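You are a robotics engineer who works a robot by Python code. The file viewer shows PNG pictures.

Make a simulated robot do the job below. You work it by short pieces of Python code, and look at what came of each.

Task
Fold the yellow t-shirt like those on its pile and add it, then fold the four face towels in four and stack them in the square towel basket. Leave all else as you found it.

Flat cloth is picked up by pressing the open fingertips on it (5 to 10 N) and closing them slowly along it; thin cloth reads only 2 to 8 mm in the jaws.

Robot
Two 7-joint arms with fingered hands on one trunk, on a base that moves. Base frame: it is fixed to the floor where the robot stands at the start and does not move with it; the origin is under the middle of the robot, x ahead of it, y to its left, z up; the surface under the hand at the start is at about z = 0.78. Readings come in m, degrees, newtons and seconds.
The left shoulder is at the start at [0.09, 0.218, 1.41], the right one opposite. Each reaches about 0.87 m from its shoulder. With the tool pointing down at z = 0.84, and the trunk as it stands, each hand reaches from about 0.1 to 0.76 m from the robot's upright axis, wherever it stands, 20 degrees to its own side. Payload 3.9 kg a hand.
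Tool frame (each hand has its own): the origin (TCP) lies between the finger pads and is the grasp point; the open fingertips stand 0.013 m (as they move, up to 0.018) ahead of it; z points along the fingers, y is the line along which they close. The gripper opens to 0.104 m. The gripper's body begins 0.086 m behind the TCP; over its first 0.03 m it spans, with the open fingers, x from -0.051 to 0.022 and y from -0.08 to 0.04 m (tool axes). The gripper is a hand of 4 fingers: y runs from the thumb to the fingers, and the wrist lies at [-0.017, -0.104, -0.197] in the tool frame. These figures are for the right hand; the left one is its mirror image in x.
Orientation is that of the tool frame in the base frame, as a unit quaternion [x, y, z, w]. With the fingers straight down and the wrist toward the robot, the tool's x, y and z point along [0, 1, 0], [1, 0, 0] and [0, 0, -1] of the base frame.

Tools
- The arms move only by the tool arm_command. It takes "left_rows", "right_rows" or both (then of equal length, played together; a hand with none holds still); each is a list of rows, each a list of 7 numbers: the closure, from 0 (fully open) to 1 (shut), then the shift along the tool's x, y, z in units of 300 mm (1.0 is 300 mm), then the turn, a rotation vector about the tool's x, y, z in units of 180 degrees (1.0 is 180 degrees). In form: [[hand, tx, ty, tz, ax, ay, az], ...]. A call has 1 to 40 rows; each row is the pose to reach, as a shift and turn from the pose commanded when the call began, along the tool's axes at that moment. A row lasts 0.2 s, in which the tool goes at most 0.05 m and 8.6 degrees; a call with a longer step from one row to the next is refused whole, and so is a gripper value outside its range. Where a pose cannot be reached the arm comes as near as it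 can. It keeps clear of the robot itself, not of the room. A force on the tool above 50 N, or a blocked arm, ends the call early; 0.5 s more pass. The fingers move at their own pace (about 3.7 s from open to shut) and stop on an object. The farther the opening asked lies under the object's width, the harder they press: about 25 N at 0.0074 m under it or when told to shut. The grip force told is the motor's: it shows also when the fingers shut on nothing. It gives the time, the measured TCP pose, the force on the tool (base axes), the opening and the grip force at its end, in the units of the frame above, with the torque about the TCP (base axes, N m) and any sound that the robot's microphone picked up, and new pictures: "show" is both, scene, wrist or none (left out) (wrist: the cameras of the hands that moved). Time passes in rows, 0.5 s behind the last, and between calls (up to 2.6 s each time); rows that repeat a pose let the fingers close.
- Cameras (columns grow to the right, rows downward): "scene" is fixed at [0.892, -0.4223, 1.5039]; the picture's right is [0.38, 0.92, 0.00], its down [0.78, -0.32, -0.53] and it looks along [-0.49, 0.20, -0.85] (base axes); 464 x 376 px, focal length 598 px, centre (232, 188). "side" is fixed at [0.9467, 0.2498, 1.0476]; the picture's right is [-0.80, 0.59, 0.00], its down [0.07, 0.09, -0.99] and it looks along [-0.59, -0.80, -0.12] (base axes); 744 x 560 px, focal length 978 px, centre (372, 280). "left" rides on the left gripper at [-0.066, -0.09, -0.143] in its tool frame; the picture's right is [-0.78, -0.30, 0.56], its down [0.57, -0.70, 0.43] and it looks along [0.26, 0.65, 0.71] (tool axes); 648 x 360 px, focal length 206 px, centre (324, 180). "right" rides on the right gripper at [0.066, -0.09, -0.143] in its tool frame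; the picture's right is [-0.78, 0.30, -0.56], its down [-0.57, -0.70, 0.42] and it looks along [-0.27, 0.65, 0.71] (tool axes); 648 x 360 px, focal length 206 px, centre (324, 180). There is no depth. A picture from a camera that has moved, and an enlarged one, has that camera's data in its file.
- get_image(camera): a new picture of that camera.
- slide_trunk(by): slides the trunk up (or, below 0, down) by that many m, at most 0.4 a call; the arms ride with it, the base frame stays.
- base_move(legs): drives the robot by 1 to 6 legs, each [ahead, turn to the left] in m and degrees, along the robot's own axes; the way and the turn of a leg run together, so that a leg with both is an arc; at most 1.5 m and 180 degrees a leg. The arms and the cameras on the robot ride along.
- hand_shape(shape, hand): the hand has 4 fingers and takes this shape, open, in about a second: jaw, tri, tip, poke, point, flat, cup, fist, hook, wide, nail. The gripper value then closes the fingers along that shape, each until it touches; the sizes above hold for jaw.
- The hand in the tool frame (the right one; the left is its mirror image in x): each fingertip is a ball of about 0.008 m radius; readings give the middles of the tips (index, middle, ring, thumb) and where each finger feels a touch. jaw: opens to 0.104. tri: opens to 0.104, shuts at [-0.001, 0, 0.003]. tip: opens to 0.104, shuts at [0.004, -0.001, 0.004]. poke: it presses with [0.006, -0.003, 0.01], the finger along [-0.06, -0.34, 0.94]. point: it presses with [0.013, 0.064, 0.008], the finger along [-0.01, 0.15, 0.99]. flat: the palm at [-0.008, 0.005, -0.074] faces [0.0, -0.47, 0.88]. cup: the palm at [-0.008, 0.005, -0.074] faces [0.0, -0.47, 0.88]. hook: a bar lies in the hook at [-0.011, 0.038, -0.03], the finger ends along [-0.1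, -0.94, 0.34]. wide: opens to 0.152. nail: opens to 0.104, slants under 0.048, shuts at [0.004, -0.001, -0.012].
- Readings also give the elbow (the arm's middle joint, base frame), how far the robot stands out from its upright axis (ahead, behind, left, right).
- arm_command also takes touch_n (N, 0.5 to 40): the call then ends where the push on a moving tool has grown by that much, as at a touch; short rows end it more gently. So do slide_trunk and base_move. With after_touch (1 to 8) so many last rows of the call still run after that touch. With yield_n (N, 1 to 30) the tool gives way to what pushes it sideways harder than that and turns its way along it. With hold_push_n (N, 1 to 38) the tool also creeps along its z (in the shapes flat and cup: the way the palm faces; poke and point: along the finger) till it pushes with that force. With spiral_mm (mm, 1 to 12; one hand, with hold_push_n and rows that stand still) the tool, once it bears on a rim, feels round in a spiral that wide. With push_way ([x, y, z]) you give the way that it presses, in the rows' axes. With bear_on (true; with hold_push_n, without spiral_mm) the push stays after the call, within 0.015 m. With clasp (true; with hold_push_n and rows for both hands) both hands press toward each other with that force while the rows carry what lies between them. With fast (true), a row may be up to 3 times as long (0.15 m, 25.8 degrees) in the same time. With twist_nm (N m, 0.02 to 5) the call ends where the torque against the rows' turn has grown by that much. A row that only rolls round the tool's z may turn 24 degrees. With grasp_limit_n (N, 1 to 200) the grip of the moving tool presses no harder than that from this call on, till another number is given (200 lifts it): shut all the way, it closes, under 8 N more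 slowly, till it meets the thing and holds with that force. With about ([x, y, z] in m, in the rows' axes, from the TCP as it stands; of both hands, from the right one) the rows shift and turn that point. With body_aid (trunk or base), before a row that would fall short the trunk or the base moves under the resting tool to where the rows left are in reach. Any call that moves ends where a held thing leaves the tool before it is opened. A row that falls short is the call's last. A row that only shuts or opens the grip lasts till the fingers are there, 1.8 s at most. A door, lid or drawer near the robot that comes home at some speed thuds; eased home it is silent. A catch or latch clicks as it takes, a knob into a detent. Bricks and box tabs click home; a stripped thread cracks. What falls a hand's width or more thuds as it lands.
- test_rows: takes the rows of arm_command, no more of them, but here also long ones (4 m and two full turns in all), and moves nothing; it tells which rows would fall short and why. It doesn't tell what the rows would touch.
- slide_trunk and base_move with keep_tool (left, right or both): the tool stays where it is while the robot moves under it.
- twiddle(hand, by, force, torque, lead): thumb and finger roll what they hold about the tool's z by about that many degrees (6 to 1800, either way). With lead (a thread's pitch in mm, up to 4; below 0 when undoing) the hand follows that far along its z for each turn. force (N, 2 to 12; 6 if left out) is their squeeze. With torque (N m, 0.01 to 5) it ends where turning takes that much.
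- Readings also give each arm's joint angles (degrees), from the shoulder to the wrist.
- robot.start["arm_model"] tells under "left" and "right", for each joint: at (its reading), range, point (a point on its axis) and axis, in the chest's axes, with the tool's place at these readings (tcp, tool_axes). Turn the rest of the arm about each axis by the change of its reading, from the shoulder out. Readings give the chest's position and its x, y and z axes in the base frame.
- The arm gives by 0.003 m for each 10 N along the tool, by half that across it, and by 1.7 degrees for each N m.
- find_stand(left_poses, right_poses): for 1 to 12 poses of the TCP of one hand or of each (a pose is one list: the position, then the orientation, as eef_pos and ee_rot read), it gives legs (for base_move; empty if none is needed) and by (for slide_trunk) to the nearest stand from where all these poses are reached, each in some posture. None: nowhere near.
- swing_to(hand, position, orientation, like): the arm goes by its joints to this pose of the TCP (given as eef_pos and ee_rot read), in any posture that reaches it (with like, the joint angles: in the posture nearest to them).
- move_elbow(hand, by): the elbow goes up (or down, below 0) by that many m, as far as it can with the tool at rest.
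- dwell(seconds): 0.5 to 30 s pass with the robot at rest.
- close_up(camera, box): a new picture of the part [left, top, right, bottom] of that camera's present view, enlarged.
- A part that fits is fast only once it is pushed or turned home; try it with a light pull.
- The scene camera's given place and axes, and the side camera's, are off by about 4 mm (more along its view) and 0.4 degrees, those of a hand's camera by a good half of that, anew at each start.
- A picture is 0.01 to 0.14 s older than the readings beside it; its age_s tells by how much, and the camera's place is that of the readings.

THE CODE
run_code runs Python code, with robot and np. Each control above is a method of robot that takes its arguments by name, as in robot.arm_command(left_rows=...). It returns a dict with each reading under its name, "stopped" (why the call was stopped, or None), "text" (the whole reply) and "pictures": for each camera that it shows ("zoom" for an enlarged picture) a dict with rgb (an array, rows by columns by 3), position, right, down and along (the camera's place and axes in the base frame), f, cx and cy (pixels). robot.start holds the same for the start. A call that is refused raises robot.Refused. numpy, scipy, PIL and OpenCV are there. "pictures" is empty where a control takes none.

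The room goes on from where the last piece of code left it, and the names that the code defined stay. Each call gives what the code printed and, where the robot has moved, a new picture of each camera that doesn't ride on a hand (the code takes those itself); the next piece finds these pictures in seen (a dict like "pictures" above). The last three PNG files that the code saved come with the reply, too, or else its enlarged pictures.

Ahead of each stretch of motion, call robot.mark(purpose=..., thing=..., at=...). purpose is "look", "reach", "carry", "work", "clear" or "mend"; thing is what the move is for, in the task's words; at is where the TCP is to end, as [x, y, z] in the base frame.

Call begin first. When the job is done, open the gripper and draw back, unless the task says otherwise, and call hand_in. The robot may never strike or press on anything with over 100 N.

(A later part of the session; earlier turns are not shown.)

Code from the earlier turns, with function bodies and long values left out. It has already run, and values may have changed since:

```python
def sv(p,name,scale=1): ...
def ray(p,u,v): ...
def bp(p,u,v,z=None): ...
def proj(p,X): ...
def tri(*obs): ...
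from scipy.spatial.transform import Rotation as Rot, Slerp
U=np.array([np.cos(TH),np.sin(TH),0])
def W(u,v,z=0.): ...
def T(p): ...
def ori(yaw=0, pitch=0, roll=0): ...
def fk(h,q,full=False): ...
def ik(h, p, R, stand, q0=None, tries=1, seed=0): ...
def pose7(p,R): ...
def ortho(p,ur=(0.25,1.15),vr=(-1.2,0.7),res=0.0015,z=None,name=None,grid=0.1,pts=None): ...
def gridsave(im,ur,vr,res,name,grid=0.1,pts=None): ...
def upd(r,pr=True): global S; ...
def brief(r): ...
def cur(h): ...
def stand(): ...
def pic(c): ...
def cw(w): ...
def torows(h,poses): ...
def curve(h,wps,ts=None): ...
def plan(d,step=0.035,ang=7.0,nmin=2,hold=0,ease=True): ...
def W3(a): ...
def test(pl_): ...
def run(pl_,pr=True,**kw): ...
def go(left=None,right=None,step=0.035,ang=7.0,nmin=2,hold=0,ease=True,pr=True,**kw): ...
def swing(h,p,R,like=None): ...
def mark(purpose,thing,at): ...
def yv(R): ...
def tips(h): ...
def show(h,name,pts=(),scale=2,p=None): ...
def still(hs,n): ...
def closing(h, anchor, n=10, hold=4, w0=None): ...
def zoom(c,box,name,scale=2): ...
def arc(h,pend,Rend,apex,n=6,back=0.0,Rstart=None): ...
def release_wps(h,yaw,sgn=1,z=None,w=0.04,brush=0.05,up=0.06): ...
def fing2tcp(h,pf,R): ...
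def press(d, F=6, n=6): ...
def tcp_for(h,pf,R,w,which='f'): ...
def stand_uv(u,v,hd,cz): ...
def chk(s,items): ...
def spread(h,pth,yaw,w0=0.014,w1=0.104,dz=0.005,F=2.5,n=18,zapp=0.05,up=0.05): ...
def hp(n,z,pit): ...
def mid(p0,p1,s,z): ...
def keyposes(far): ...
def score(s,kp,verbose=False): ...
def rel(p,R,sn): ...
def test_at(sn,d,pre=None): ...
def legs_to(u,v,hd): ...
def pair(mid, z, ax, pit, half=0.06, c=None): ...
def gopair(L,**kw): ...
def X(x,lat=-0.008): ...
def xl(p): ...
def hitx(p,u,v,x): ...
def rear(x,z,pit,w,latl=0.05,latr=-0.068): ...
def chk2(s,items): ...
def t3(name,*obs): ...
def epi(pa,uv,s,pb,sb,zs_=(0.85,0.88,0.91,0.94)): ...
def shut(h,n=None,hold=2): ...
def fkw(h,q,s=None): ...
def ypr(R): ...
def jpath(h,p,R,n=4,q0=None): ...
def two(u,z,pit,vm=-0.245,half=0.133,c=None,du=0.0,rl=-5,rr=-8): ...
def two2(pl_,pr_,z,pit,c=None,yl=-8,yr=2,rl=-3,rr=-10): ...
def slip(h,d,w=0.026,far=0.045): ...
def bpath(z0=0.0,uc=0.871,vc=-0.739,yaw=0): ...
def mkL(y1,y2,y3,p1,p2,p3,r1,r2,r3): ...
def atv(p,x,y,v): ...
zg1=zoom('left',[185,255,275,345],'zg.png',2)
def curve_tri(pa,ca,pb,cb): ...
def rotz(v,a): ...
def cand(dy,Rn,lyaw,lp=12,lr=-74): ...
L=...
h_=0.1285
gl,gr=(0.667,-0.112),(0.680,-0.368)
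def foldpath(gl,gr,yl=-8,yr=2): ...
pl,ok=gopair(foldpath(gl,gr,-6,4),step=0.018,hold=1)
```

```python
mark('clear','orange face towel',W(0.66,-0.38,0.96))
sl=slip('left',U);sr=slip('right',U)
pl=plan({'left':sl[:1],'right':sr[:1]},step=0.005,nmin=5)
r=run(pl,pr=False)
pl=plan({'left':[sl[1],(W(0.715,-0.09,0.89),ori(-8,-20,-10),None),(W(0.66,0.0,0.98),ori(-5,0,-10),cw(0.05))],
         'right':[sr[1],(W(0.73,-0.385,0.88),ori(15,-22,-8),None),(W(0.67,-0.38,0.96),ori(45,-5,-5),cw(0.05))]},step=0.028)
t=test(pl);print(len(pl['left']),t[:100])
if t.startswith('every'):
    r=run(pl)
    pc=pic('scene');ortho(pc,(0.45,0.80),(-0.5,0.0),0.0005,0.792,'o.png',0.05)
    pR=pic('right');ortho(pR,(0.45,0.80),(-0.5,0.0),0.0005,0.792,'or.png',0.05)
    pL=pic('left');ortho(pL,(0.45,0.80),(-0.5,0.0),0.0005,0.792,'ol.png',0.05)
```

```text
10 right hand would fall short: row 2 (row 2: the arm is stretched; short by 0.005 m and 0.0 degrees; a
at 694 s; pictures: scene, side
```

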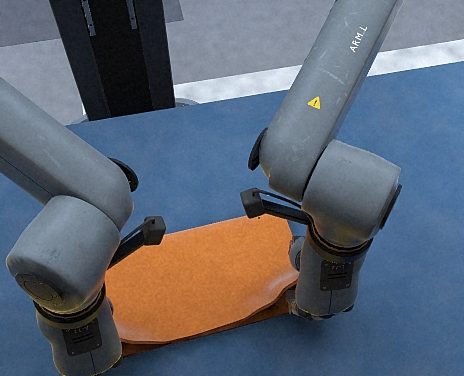

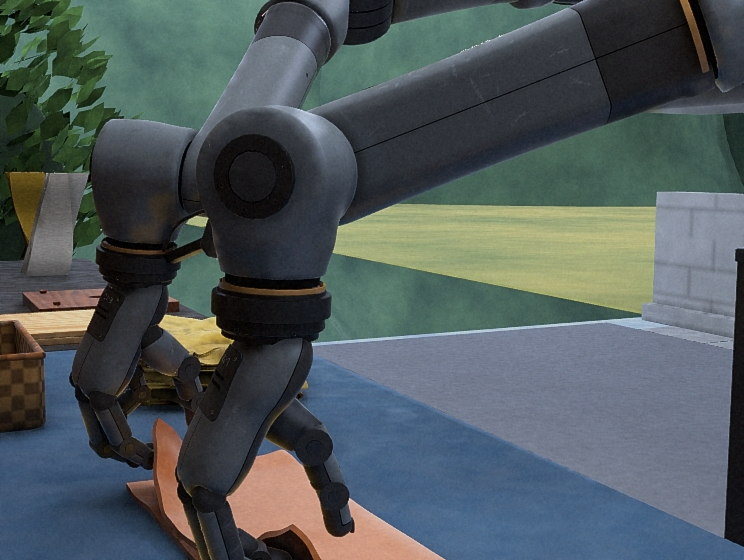

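```python
pl=plan({'left':[sl[1],(W(0.715,-0.09,0.89),ori(-8,-20,-10),None),(W(0.66,0.0,0.98),ori(-5,0,-10),cw(0.05))],
         'right':[(sr[1][0],ori(4,-26,-10),None),(W(0.73,-0.385,0.88),ori(15,-18,-8),None),(W(0.67,-0.38,0.96),ori(45,-5,-5),cw(0.05))]},step=0.026)
t=test(pl);print(len(pl['left']),t[:100])
if t.startswith('every'):
    r=run(pl)
    pc=pic('scene');ortho(pc,(0.45,0.80),(-0.5,0.0),0.0005,0.792,'o.png',0.05)
    pR=pic('right');ortho(pR,(0.45,0.80),(-0.5,0.0),0.0005,0.792,'or.png',0.05)
    pL=pic('left');ortho(pL,(0.45,0.80),(-0.5,0.0),0.0005,0.792,'ol.png',0.05)
```

```text
11 every row is in reach
left fingertips at the last pose, as now bent (base frame): [[0.668, -0.129, 0
t=696.4 stop=None
 l uvz=[6.600e-01 5.000e-04 9.797e-01] F=[-0.4  0.3 -0.2] w=0.0482 g=0.1 q=[ 40  85 -60 114  58 -36  52]
 r uvz=[ 0.6702 -0.3801  0.9601] F=[0.1 0.2 0.3] w=0.0490 g=0.0 q=[  92   58 -113  108   61  -27   42]
at 696 s; pictures: scene, side, o.png, or.png, ol.png
```

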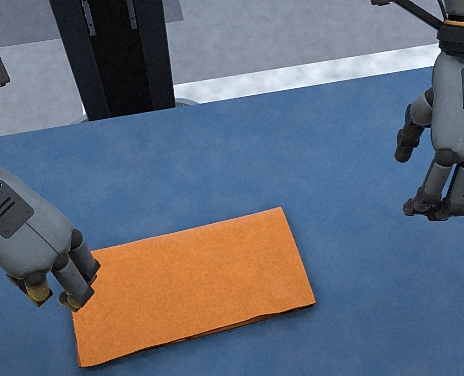

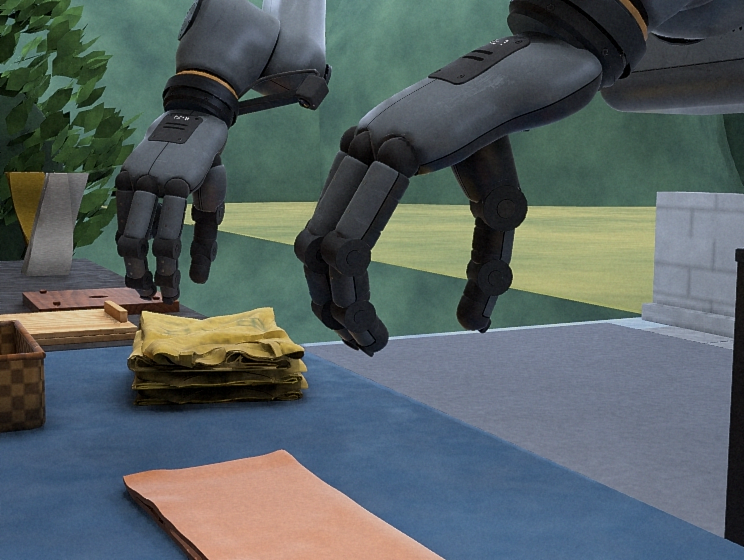

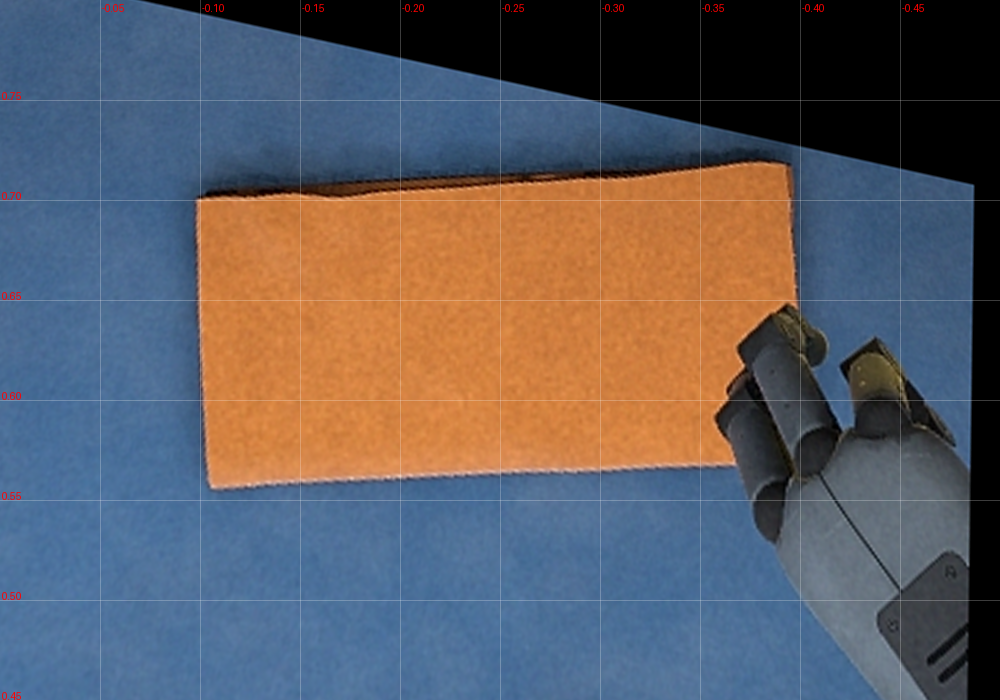

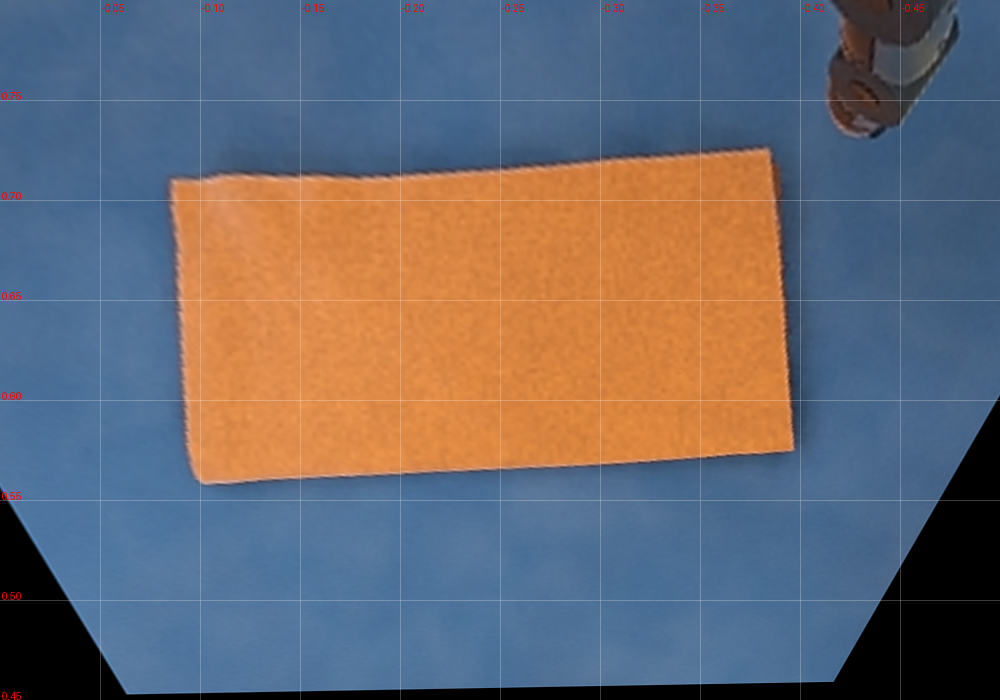

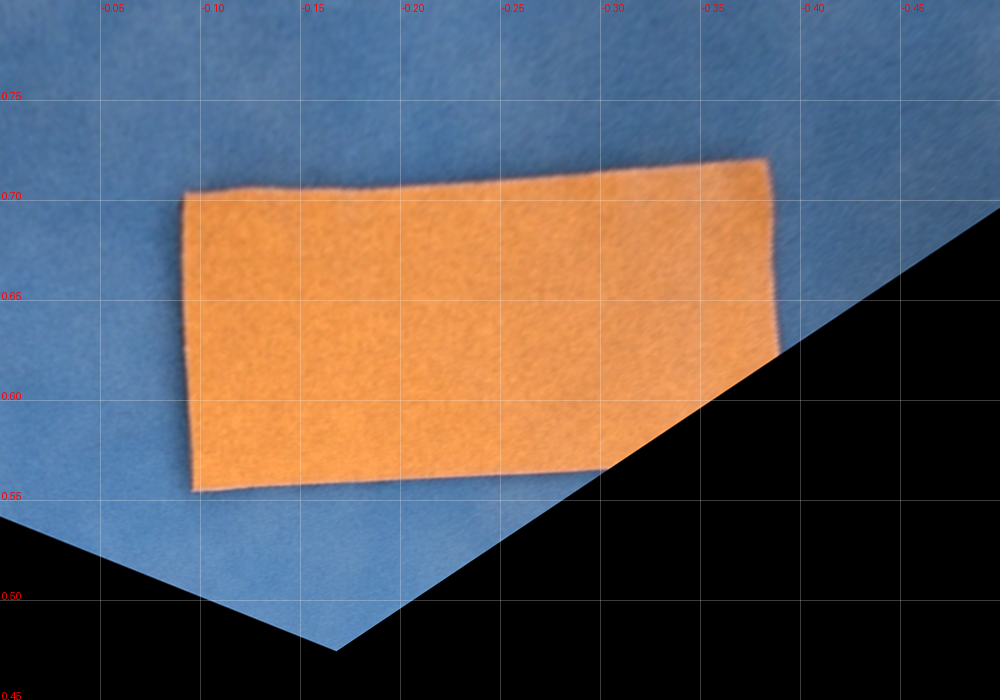

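```python
mark('reach','orange face towel',W(0.640,-0.245,0.80))
Rm=ori(96,0,0)
pl=plan({'right':[(W(0.65,-0.30,0.915),ori(78,0,0),None),(W(0.640,-0.245,0.845),Rm,None),(W(0.640,-0.245,0.809),Rm,None)]},step=0.025,ang=6)
t=test(pl);print(len(pl['right']),t[:100])
if t.startswith('every'):
    r=run(pl)
    r=go(right=[(W(0.640,-0.245,0.790),Rm,None)],step=0.007,touch_n=4,ease=False)
    mark('work','orange face towel',W(0.640,-0.245,0.797))
    r=run({'right':closing('right',0,13,4)},hold_push_n=7)
    pc=pic('scene');ortho(pc,(0.45,0.80),(-0.5,0.0),0.0005,0.792,'o.png',0.05)
    pL=pic('left');ortho(pL,(0.45,0.80),(-0.5,0.0),0.0005,0.792,'ol.png',0.05)
    pR=pic('right');sv(pR,'r.png',2)
```

```text
12 every row is in reach
right fingertips at the last pose, as now bent (base frame): [[0.579, -0.32, 0
t=699.1 stop=None
 l uvz=[6.602e-01 7.000e-04 9.792e-01] F=[-0.6  0.2 -0.3] w=0.0482 g=0.2 q=[ 40  85 -60 114  58 -36  52]
 r uvz=[ 0.6396 -0.2447  0.8092] F=[ 0.  -0.1  0.3] w=0.0493 g=0.1 q=[ 67  23 -87  63 115 -42 -62]
t=700.4 stop=stopped in row 3 (right hand): the force on the tool changed by as much as was asked; the commanded pose now lies on the row's line, as far along as the tool got
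 l uvz=[6.599e-01 4.000e-04 9.793e-01] F=[-0.5  0.1  0. ] w=0.0482 g=0.1 q=[ 40  85 -60 114  58 -36  52]
 r uvz=[ 0.6394 -0.2449  0.8006] F=[-0.1 -0.2  2.5] w=0.0497 g=0.1 q=[ 66  22 -86  61 114 -42 -64]
  off right [-0.0006  0.0001  0.0106] 0.4
t=706.1 stop=None
 l uvz=[6.592e-01 8.000e-04 9.799e-01] F=[-0.3  0.3 -0.2] w=0.0482 g=0.1 q=[ 40  85 -60 114  58 -36  52]
 r uvz=[ 0.6392 -0.2436  0.7992] F=[-1.   1.5  6.7] w=0.0101 g=24.2 q=[ 65  22 -86  60 114 -42 -64]
at 706 s; pictures: scene, side, o.png, ol.png, r.png
```

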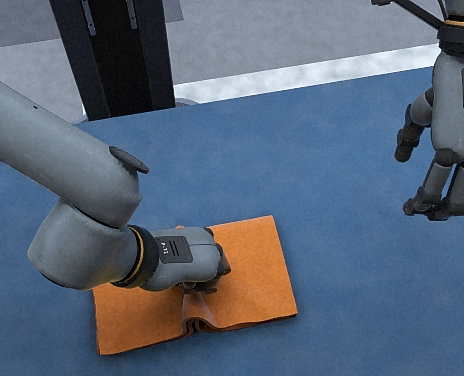

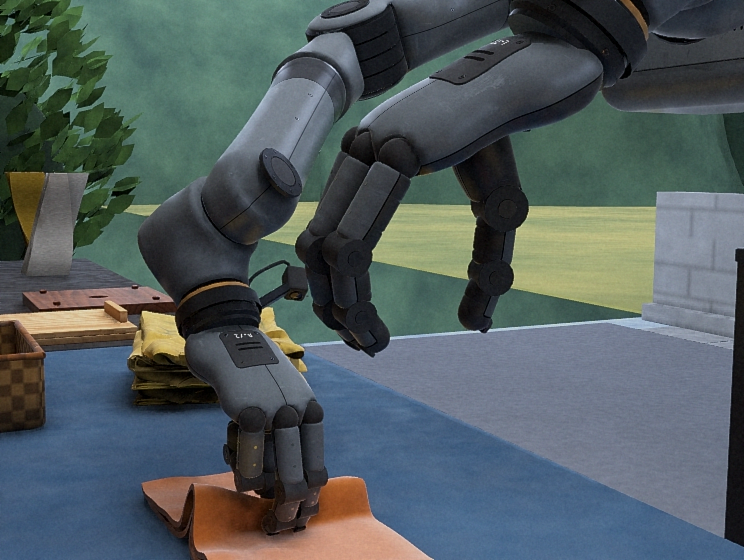

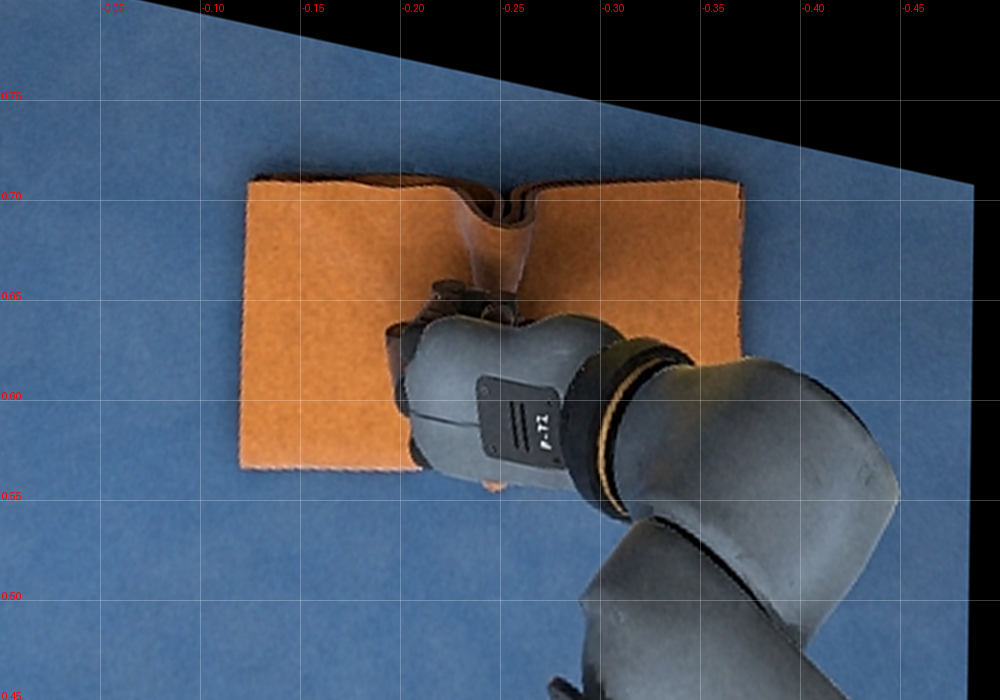

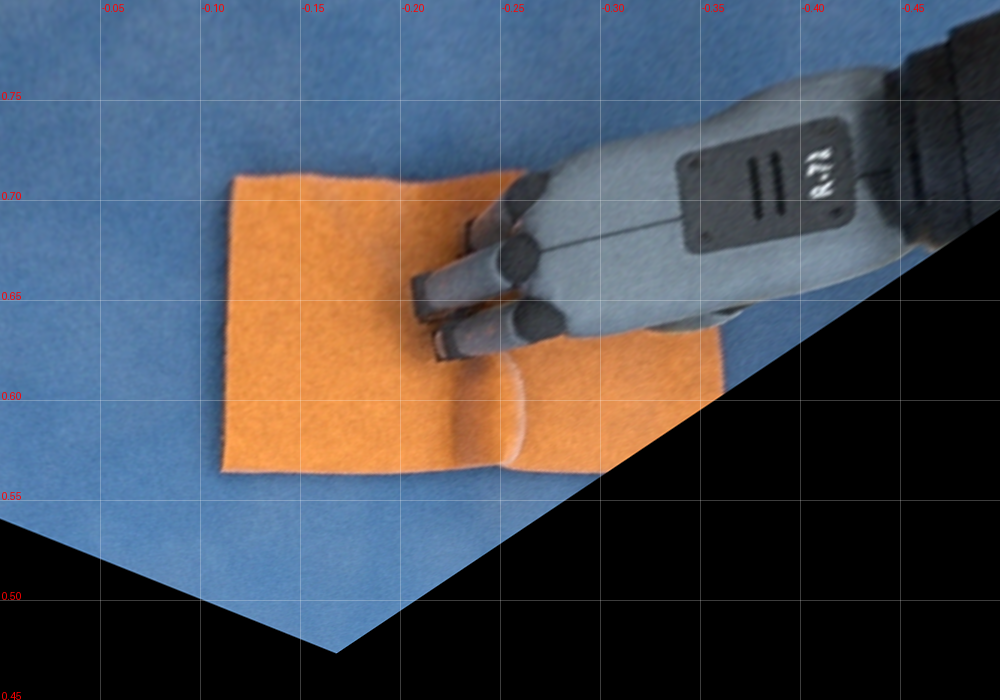

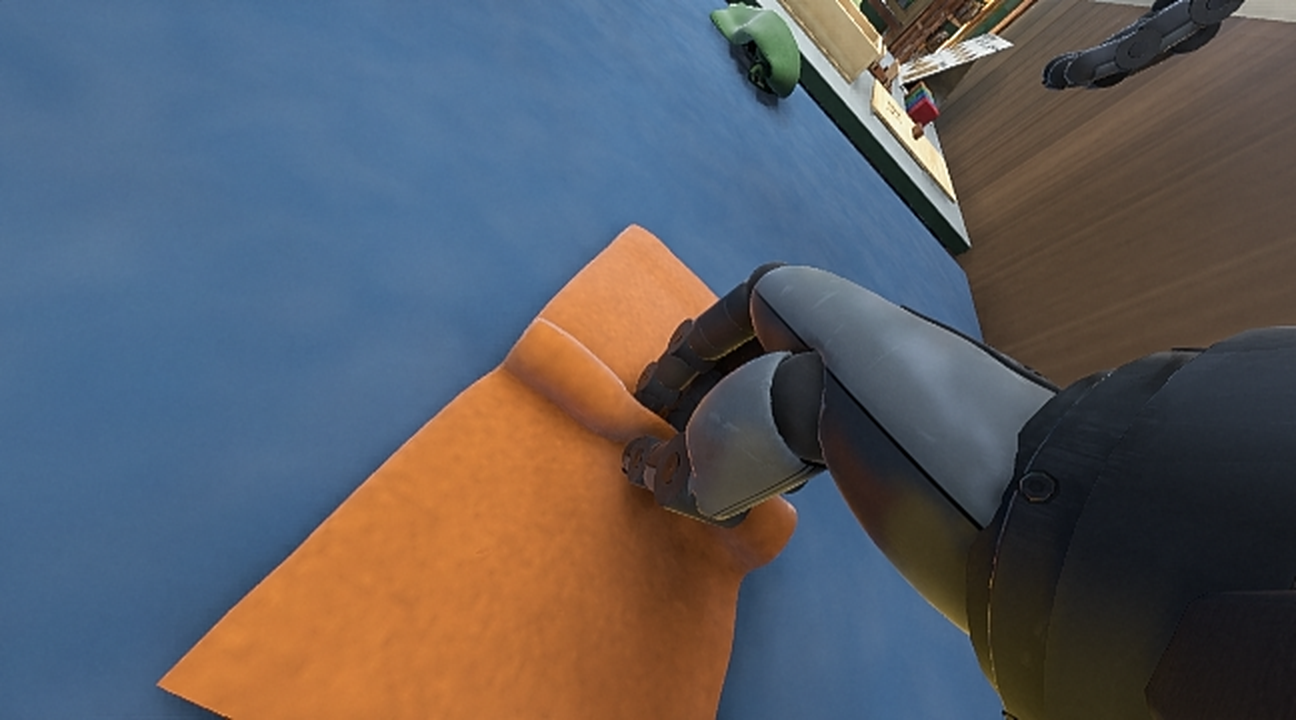

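```python
pR=pic('right');uv,_=proj(pR,W(0.55,0.43,0.80));print(uv)
zg2=zoom('right',[int(uv[0]-35),max(0,int(uv[1]-30)),int(uv[0]+35),int(uv[1]+30)],'zg2.png',2)
ortho(zg1,(0.42,0.72),(0.28,0.60),0.0004,0.80,'og.png',0.02)
sv(zg1,'zg.png',2)
print(np.round(T(zg1['position']),3),np.round(T(zg2['position']),3))
```

```text
[384.6946465   30.30870259]
[ 0.8   -0.019  1.104] [ 0.583 -0.341  0.942]
at 706 s; pictures: zg2.png, og.png, zg.png
```

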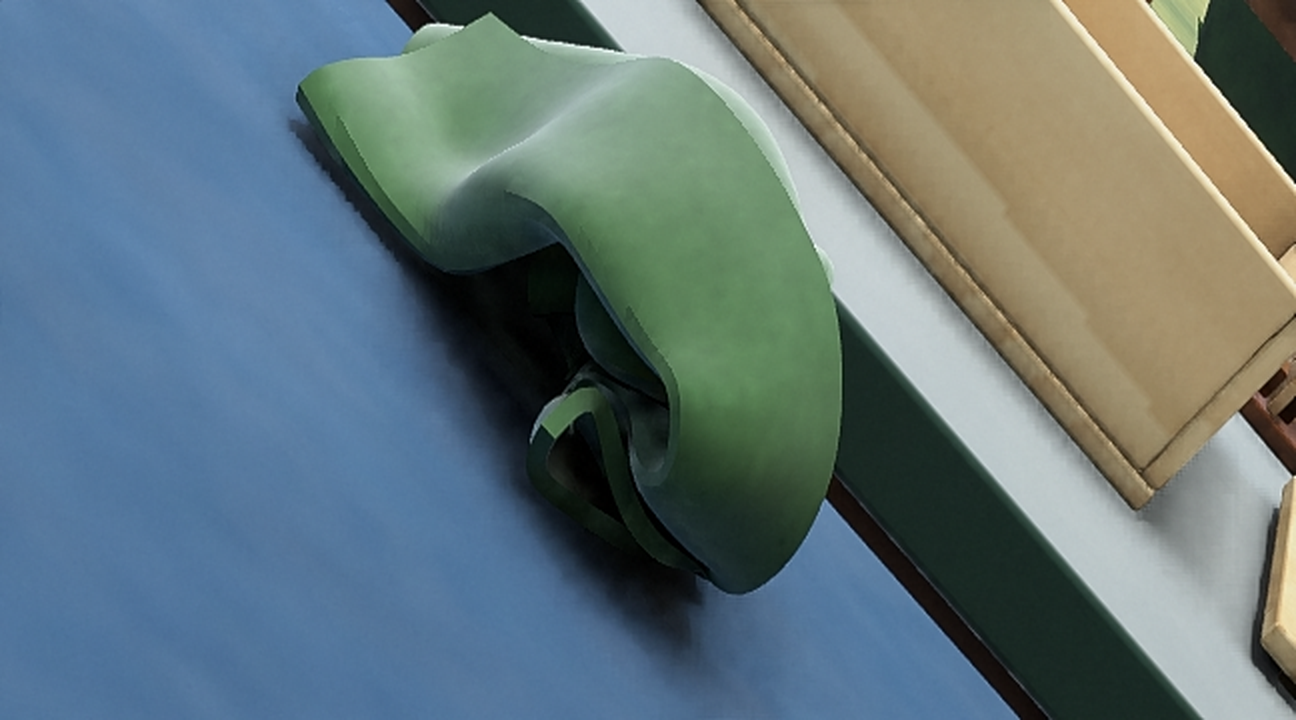

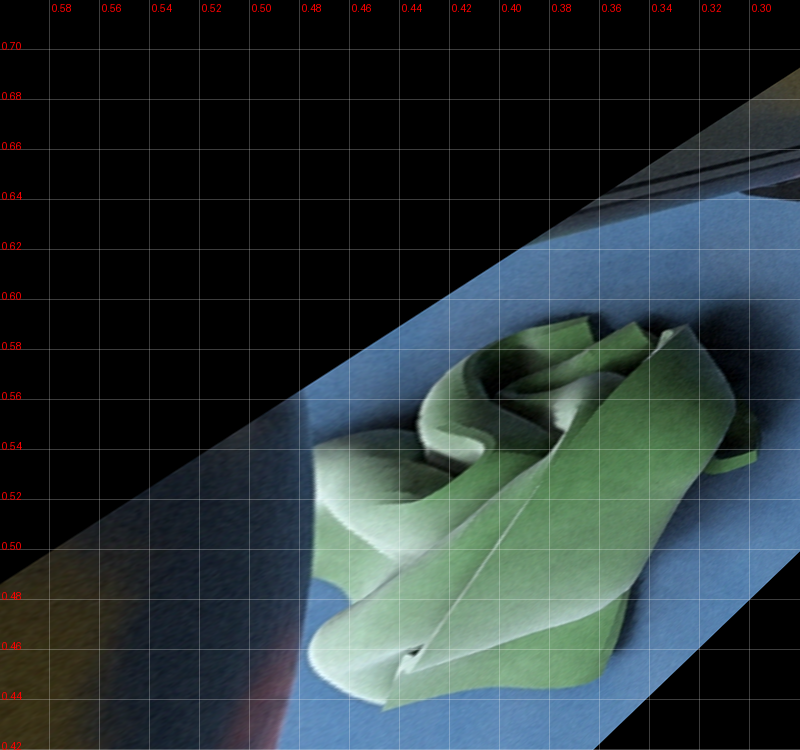

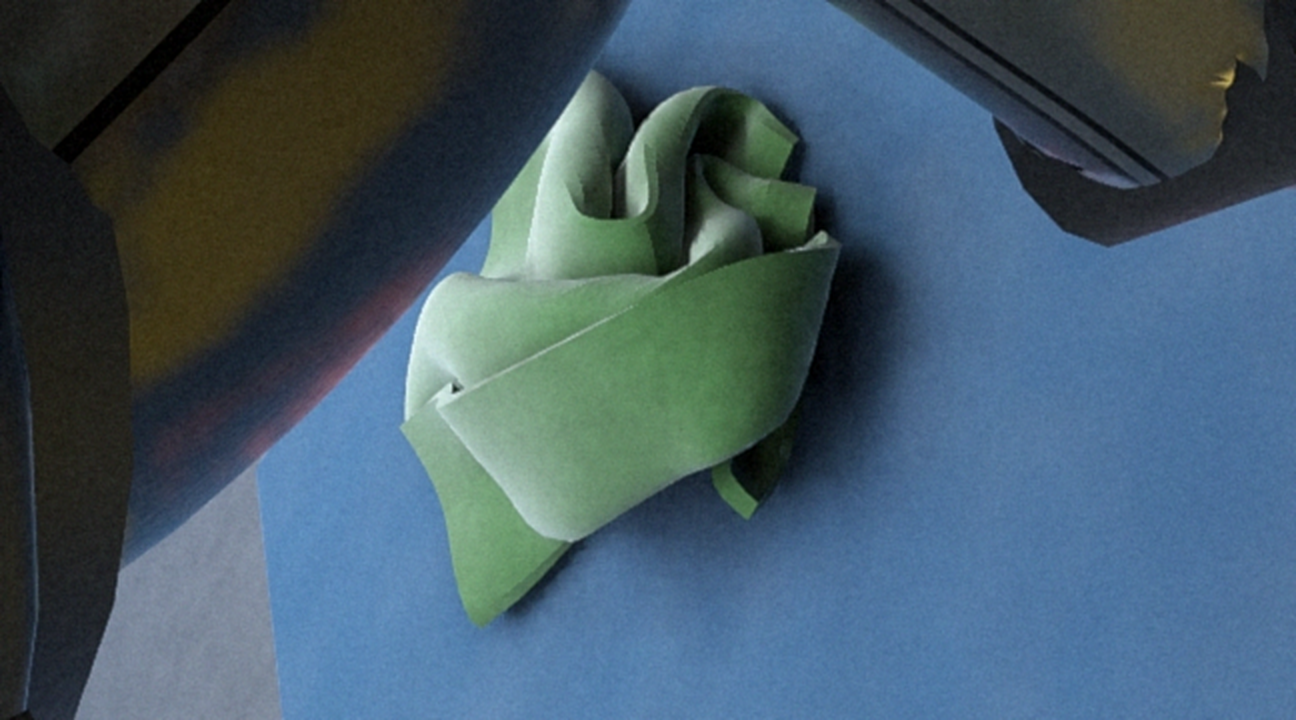

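```python
G1=t3('tip',(zg1,402,429,2),(zg2,490,14,2))
G2=t3('fold end',(zg1,482,626,2),(zg2,298,92,2))
G3=t3('kink',(zg1,440,403,2),(zg2,660,58,2))
G4=t3('low tip',(zg1,750,516,2),(zg2,545,430,2))
G5=t3('far end',(zg1,838,244,2),(zg2,745,592,2))
G6=t3('near hump',(zg1,570,540,2),(zg2,530,195,2))
curve_tri(zg1,[(420,460),(440,505),(455,570)],zg2,[(490,14),(450,40),(400,56),(340,60),(310,72),(298,92)])
```

```text
tip [0.472 0.402 0.827] 5.8
fold end [0.453 0.358 0.798] 8.5
kink [0.513 0.359 0.85 ] 4.3
low tip [0.545 0.289 0.806] 7.2
far end [0.599 0.314 0.808] 7.1
near hump [0.512 0.318 0.824] 4.3
(420, 460) [0.475 0.386 0.828] 1.5
(440, 505) [0.477 0.368 0.827] 0.3
(455, 570) [0.479 0.345 0.829] 0.3
at 706 s; pictures: none, as the robot has not moved
```

```python
mark('carry','orange face towel',W(0.922,-0.74,0.856))
pL0,RL0=cur('left')
pl=plan({'right':[(W(0.639,-0.244,0.87),Rm,1.0),(W(0.638,-0.25,0.965),ori(86,0,0),None),(W(0.63,-0.35,1.03),ori(35,0,0),None),(W(0.595,-0.53,1.05),ori(8,0,0),None),(W(0.532,-0.738,1.05),ori(0,0,0),None)],
         'left':[(pL0,RL0,None),(pL0,RL0,None),(W(0.62,0.06,0.99),ori(12,0,-6),None),(W(0.56,0.13,1.0),ori(32,0,-3),None),(W(0.51,0.18,1.0),ori(45,0,0),None)]},step=0.027,ang=6.5)
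t=test(pl);print(len(pl['right']),t[:200])
if t.startswith('every'):
    r=run(pl)
    if not r['stopped']:
        r=robot.base_move(legs=[[0.156,0]]);upd(r,False)
        r=robot.slide_trunk(by=-0.03);upd(r)
        print(stand(),np.round(T(np.r_[stand()[:2],0]),3))
        pR=pic('right');sv(pR,'r.png',2);pL=pic('left');sv(pL,'l.png',2);pL_g=pL
        zd=zoom('side',[0,170,200,440],'zd.png',1)
```

```text
30 every row is in reach
left fingertips at the last pose, as now bent (base frame): [[0.566, 0.099, 0.996], [0.555, 0.117, 0.996], [0.543, 0.134, 1.0], [0.507, 0.07, 0.997]]
right fingertips at the last
t=712.6 stop=None
 l uvz=[0.5105 0.1792 0.9995] F=[-0.5  0.4  0. ] w=0.0482 g=0.1 q=[ 21 120 -59 134  37 -46 112]
 r uvz=[ 0.5334 -0.739   1.049 ] F=[-0.3  0.  -0.1] w=0.0058 g=24.8 q=[  86  126 -111  133   66  -31   37]
t=715.2 stop=None
 l uvz=[0.667  0.1815 0.971 ] F=[-0.8  0.3 -0.1] w=0.0482 g=0.1 q=[ 21 120 -59 134  37 -46 112]
 r uvz=[ 0.6907 -0.7364  1.0204] F=[-0.2 -0.1 -0.3] w=0.0058 g=24.4 q=[  85  126 -111  133   66  -31   37]
(0.18, -0.3295, -9.6, 1.2474) [ 0.234 -0.293  0.   ]
at 716 s; pictures: scene, side, r.png, l.png, zd.png
```

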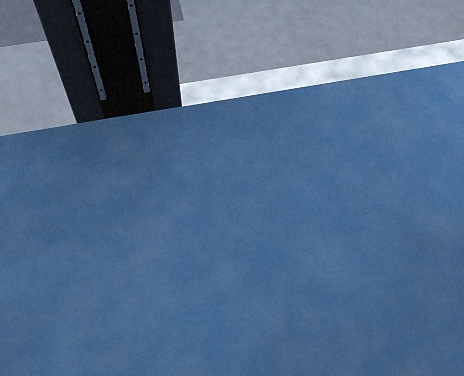

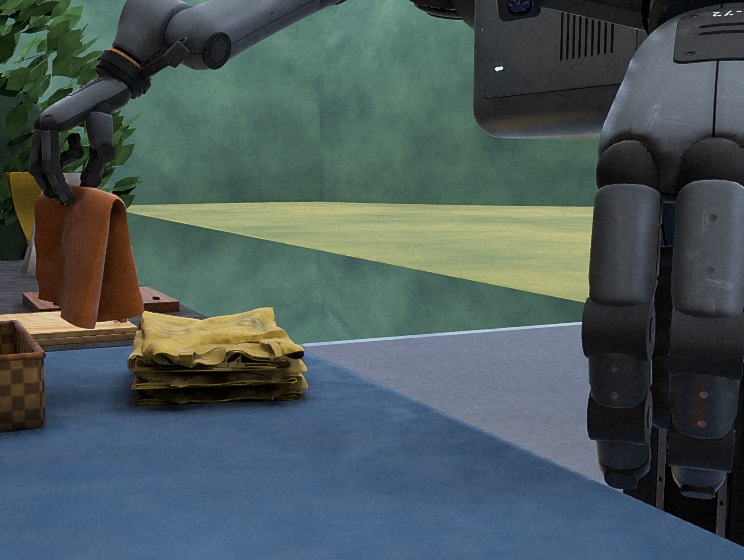

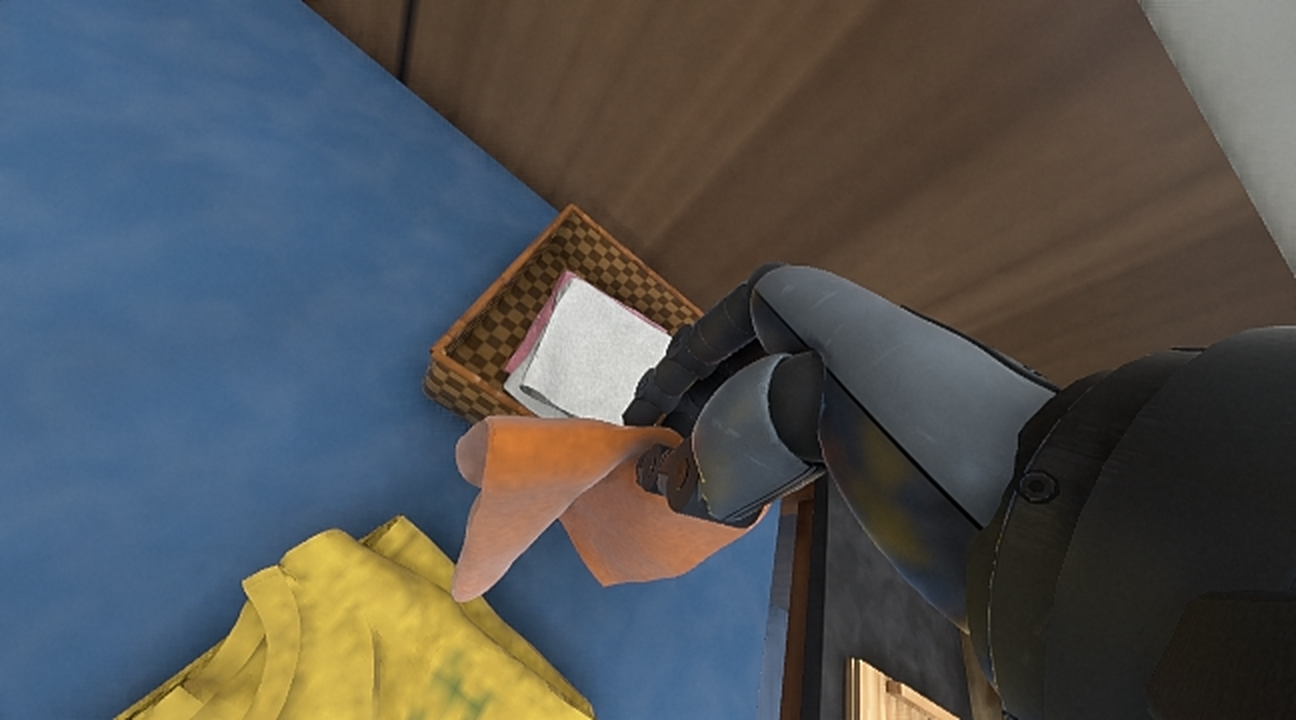

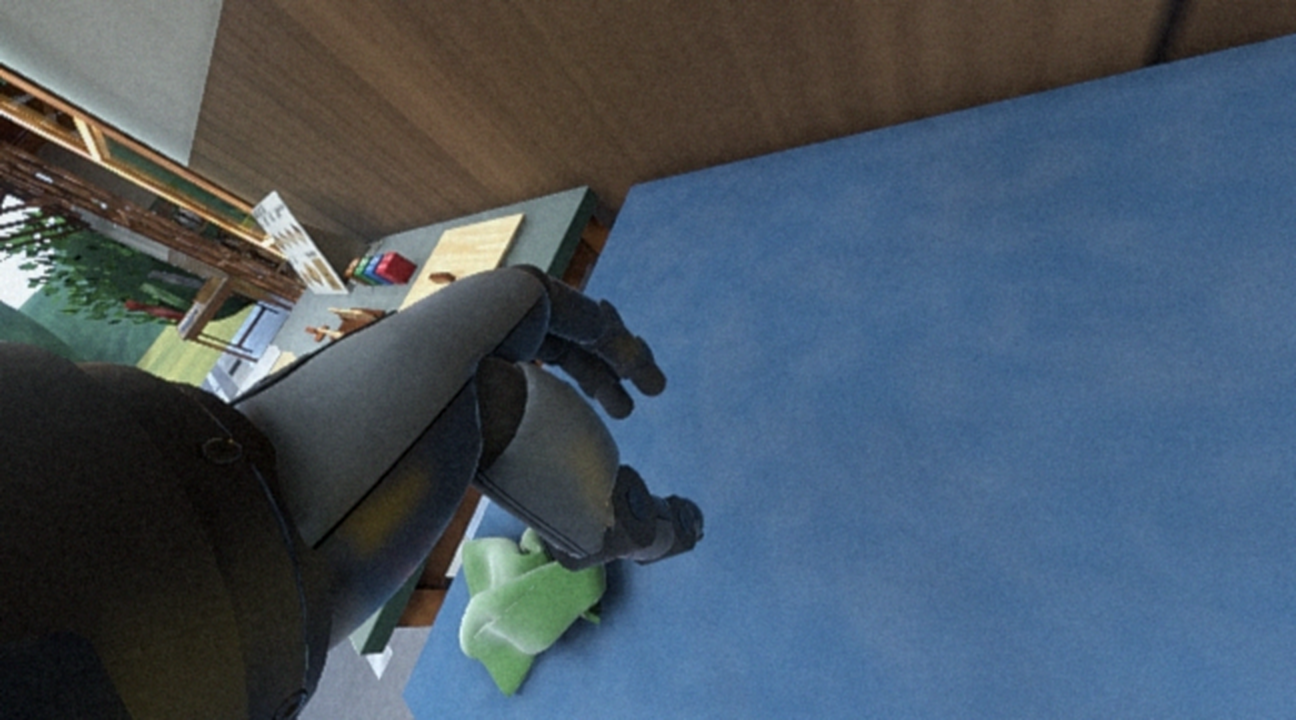

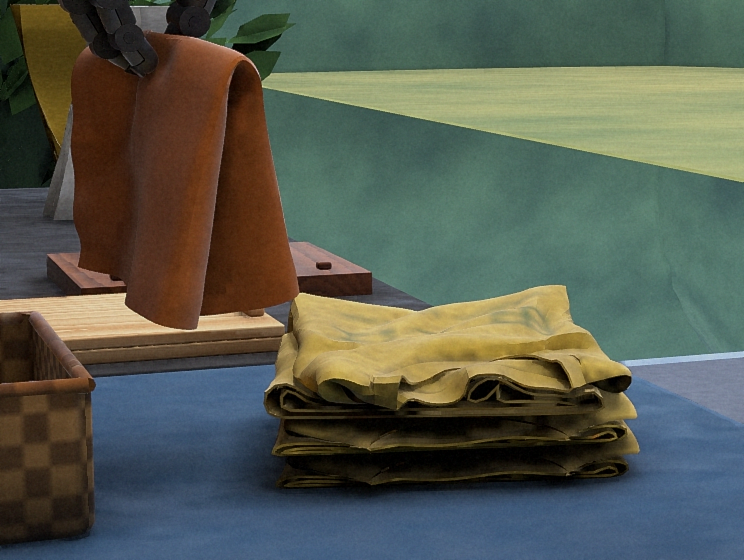

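```python
a=t3('ridge +v end',(pR,488,420,2),(zd,243,56,1))
b=t3('ridge -v end',(pR,768,508,2),(zd,85,50,1))
t3('near half +v bottom',(pR,460,600,2),(zd,297,298,1))
t3('near half -v bottom',(pR,605,585,2),(zd,230,312,1))
print(np.round(T(cur('right')[0]),3),ypr(cur('right')[1]))
zr=zoom('right',[215,190,400,315],'zr.png',2)
zd2=zoom('side',[20,175,160,340],'zd.png',1.5)
```

```text
ridge +v end [ 0.663 -0.676  1.013] 5.4
ridge -v end [ 0.715 -0.828  1.008] 7.7
near half +v bottom [ 0.625 -0.729  0.873] 2.6
near half -v bottom [ 0.658 -0.815  0.859] 24.5
[ 0.691 -0.736  1.02 ] [ 0. -0. -0.]
at 720 s; pictures: zr.png, zd.png
```

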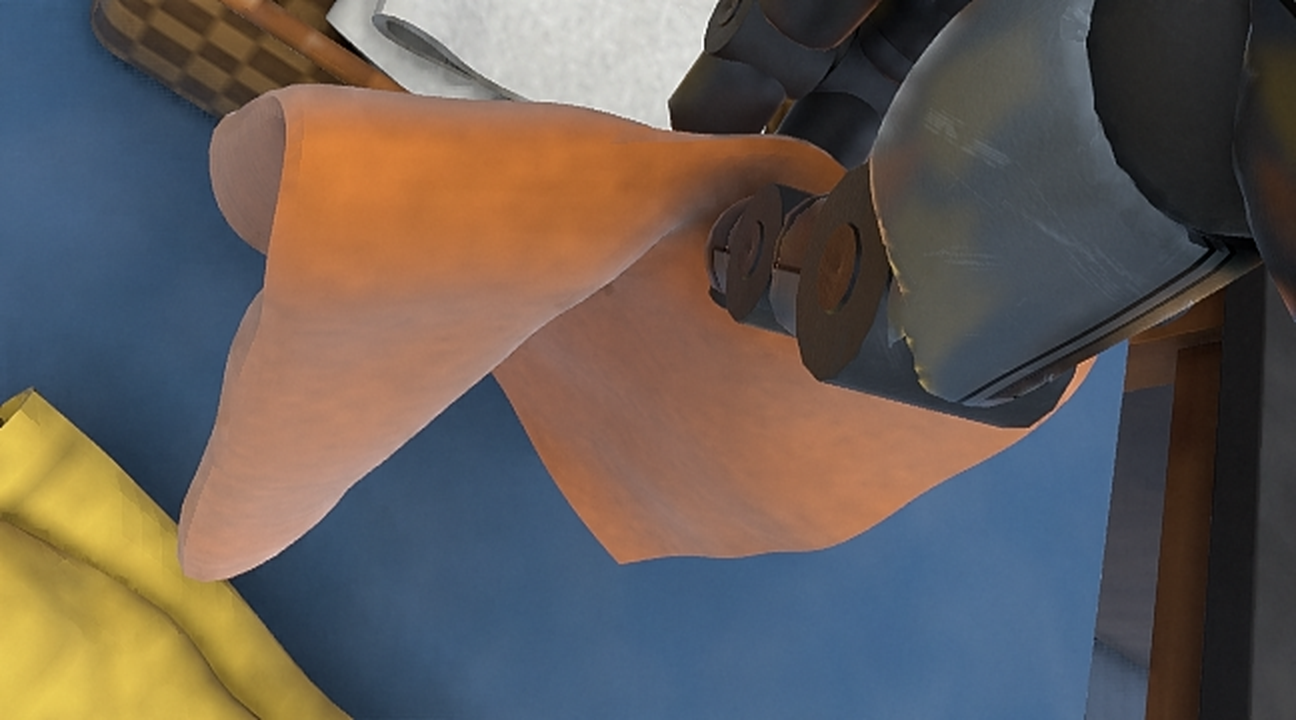

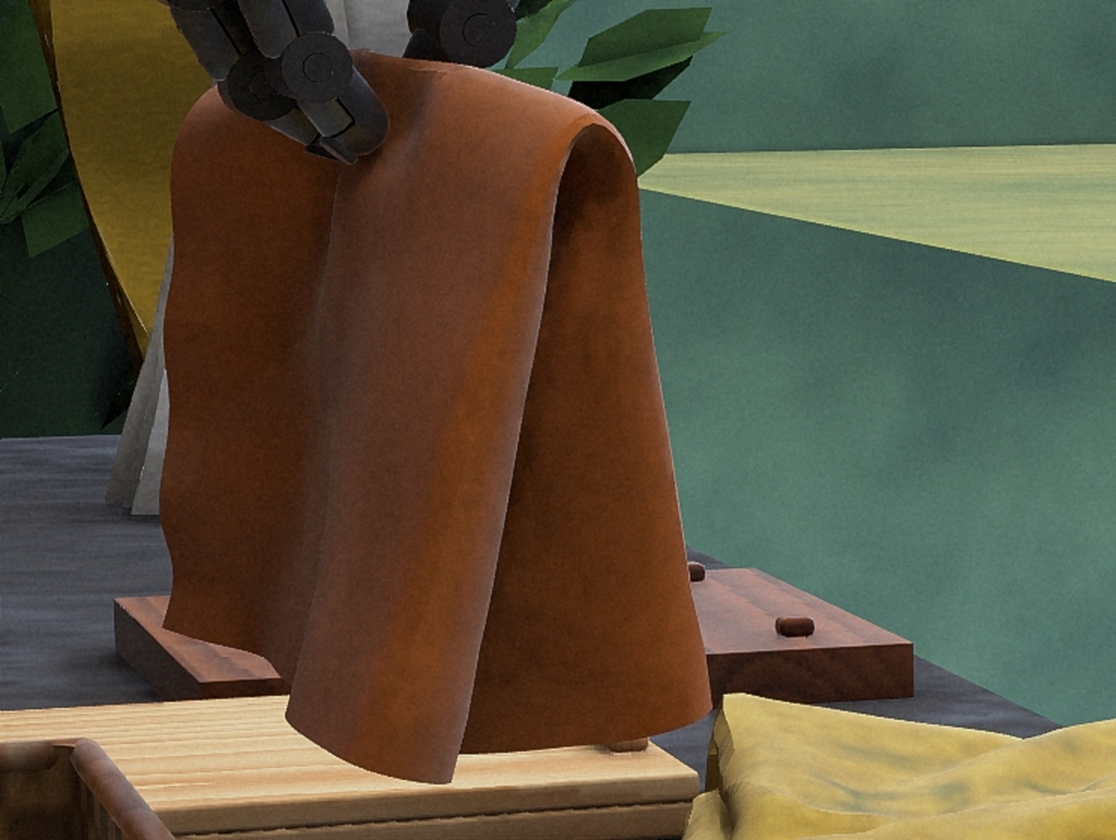

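```python
vc=-0.738;yb=-15
wp=[(W(0.698,-0.737,1.0),ori(-11,0),None),(W(0.712,vc,0.985),ori(yb,0),None),(W(0.752,vc,0.98),ori(yb,0),None),(W(0.797,vc,0.968),ori(yb,-3),None),(W(0.848,vc,0.915),ori(yb,-6),None)]
pa,Ra=cur('left');pb,Rb_=W(0.50,0.27,0.95),ori(80,0,0)
fr=[0.15,0.27,0.47,0.70,1.0];sl_=Slerp([0,1],Rot.concatenate([Ra,Rb_]))
wl=[(pa+(pb-pa)*f,sl_(f),None) for f in fr]
pl=plan({'right':wp,'left':wl},step=0.018)
full=plan({'right':wp+[(W(0.888,vc,0.877),ori(yb,-9),None),(W(0.925,vc,0.856),ori(yb,-12),None)],'left':wl+[wl[-1]]*2},step=0.018)
t=test(full);print(len(pl['right']),t[:300])
if t.startswith('every'):
    r=run(pl)
    pR=pic('right');sv(pR,'r.png',2)
    zd=zoom('side',[0,230,160,440],'zd.png',1)
    pL=pic('left');sv(pL,'l.png',2)
```

```text
13 every row is in reach
left fingertips at the last pose, as now bent (base frame): [[0.56, 0.206, 0.945], [0.541, 0.214, 0.945], [0.521, 0.221, 0.949], [0.528, 0.147, 0.946]]
right fingertips at the last pose, as now bent (base frame): [[0.795, -0.884, 0.85], [0.788, -0.902, 0.849], [0.779, -0.919, 0
t=724.0 stop=None
 l uvz=[0.5001 0.2699 0.9486] F=[-0.4  0.4 -0.3] w=0.0482 g=0.0 q=[ 18 138 -81 140  28 -42 146]
 r uvz=[ 0.8489 -0.737   0.9141] F=[-0.1  0.  -0.1] w=0.0054 g=24.8 q=[  82   84 -116   95   63  -28   67]
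at 724 s; pictures: scene, side, r.png, zd.png, l.png
```

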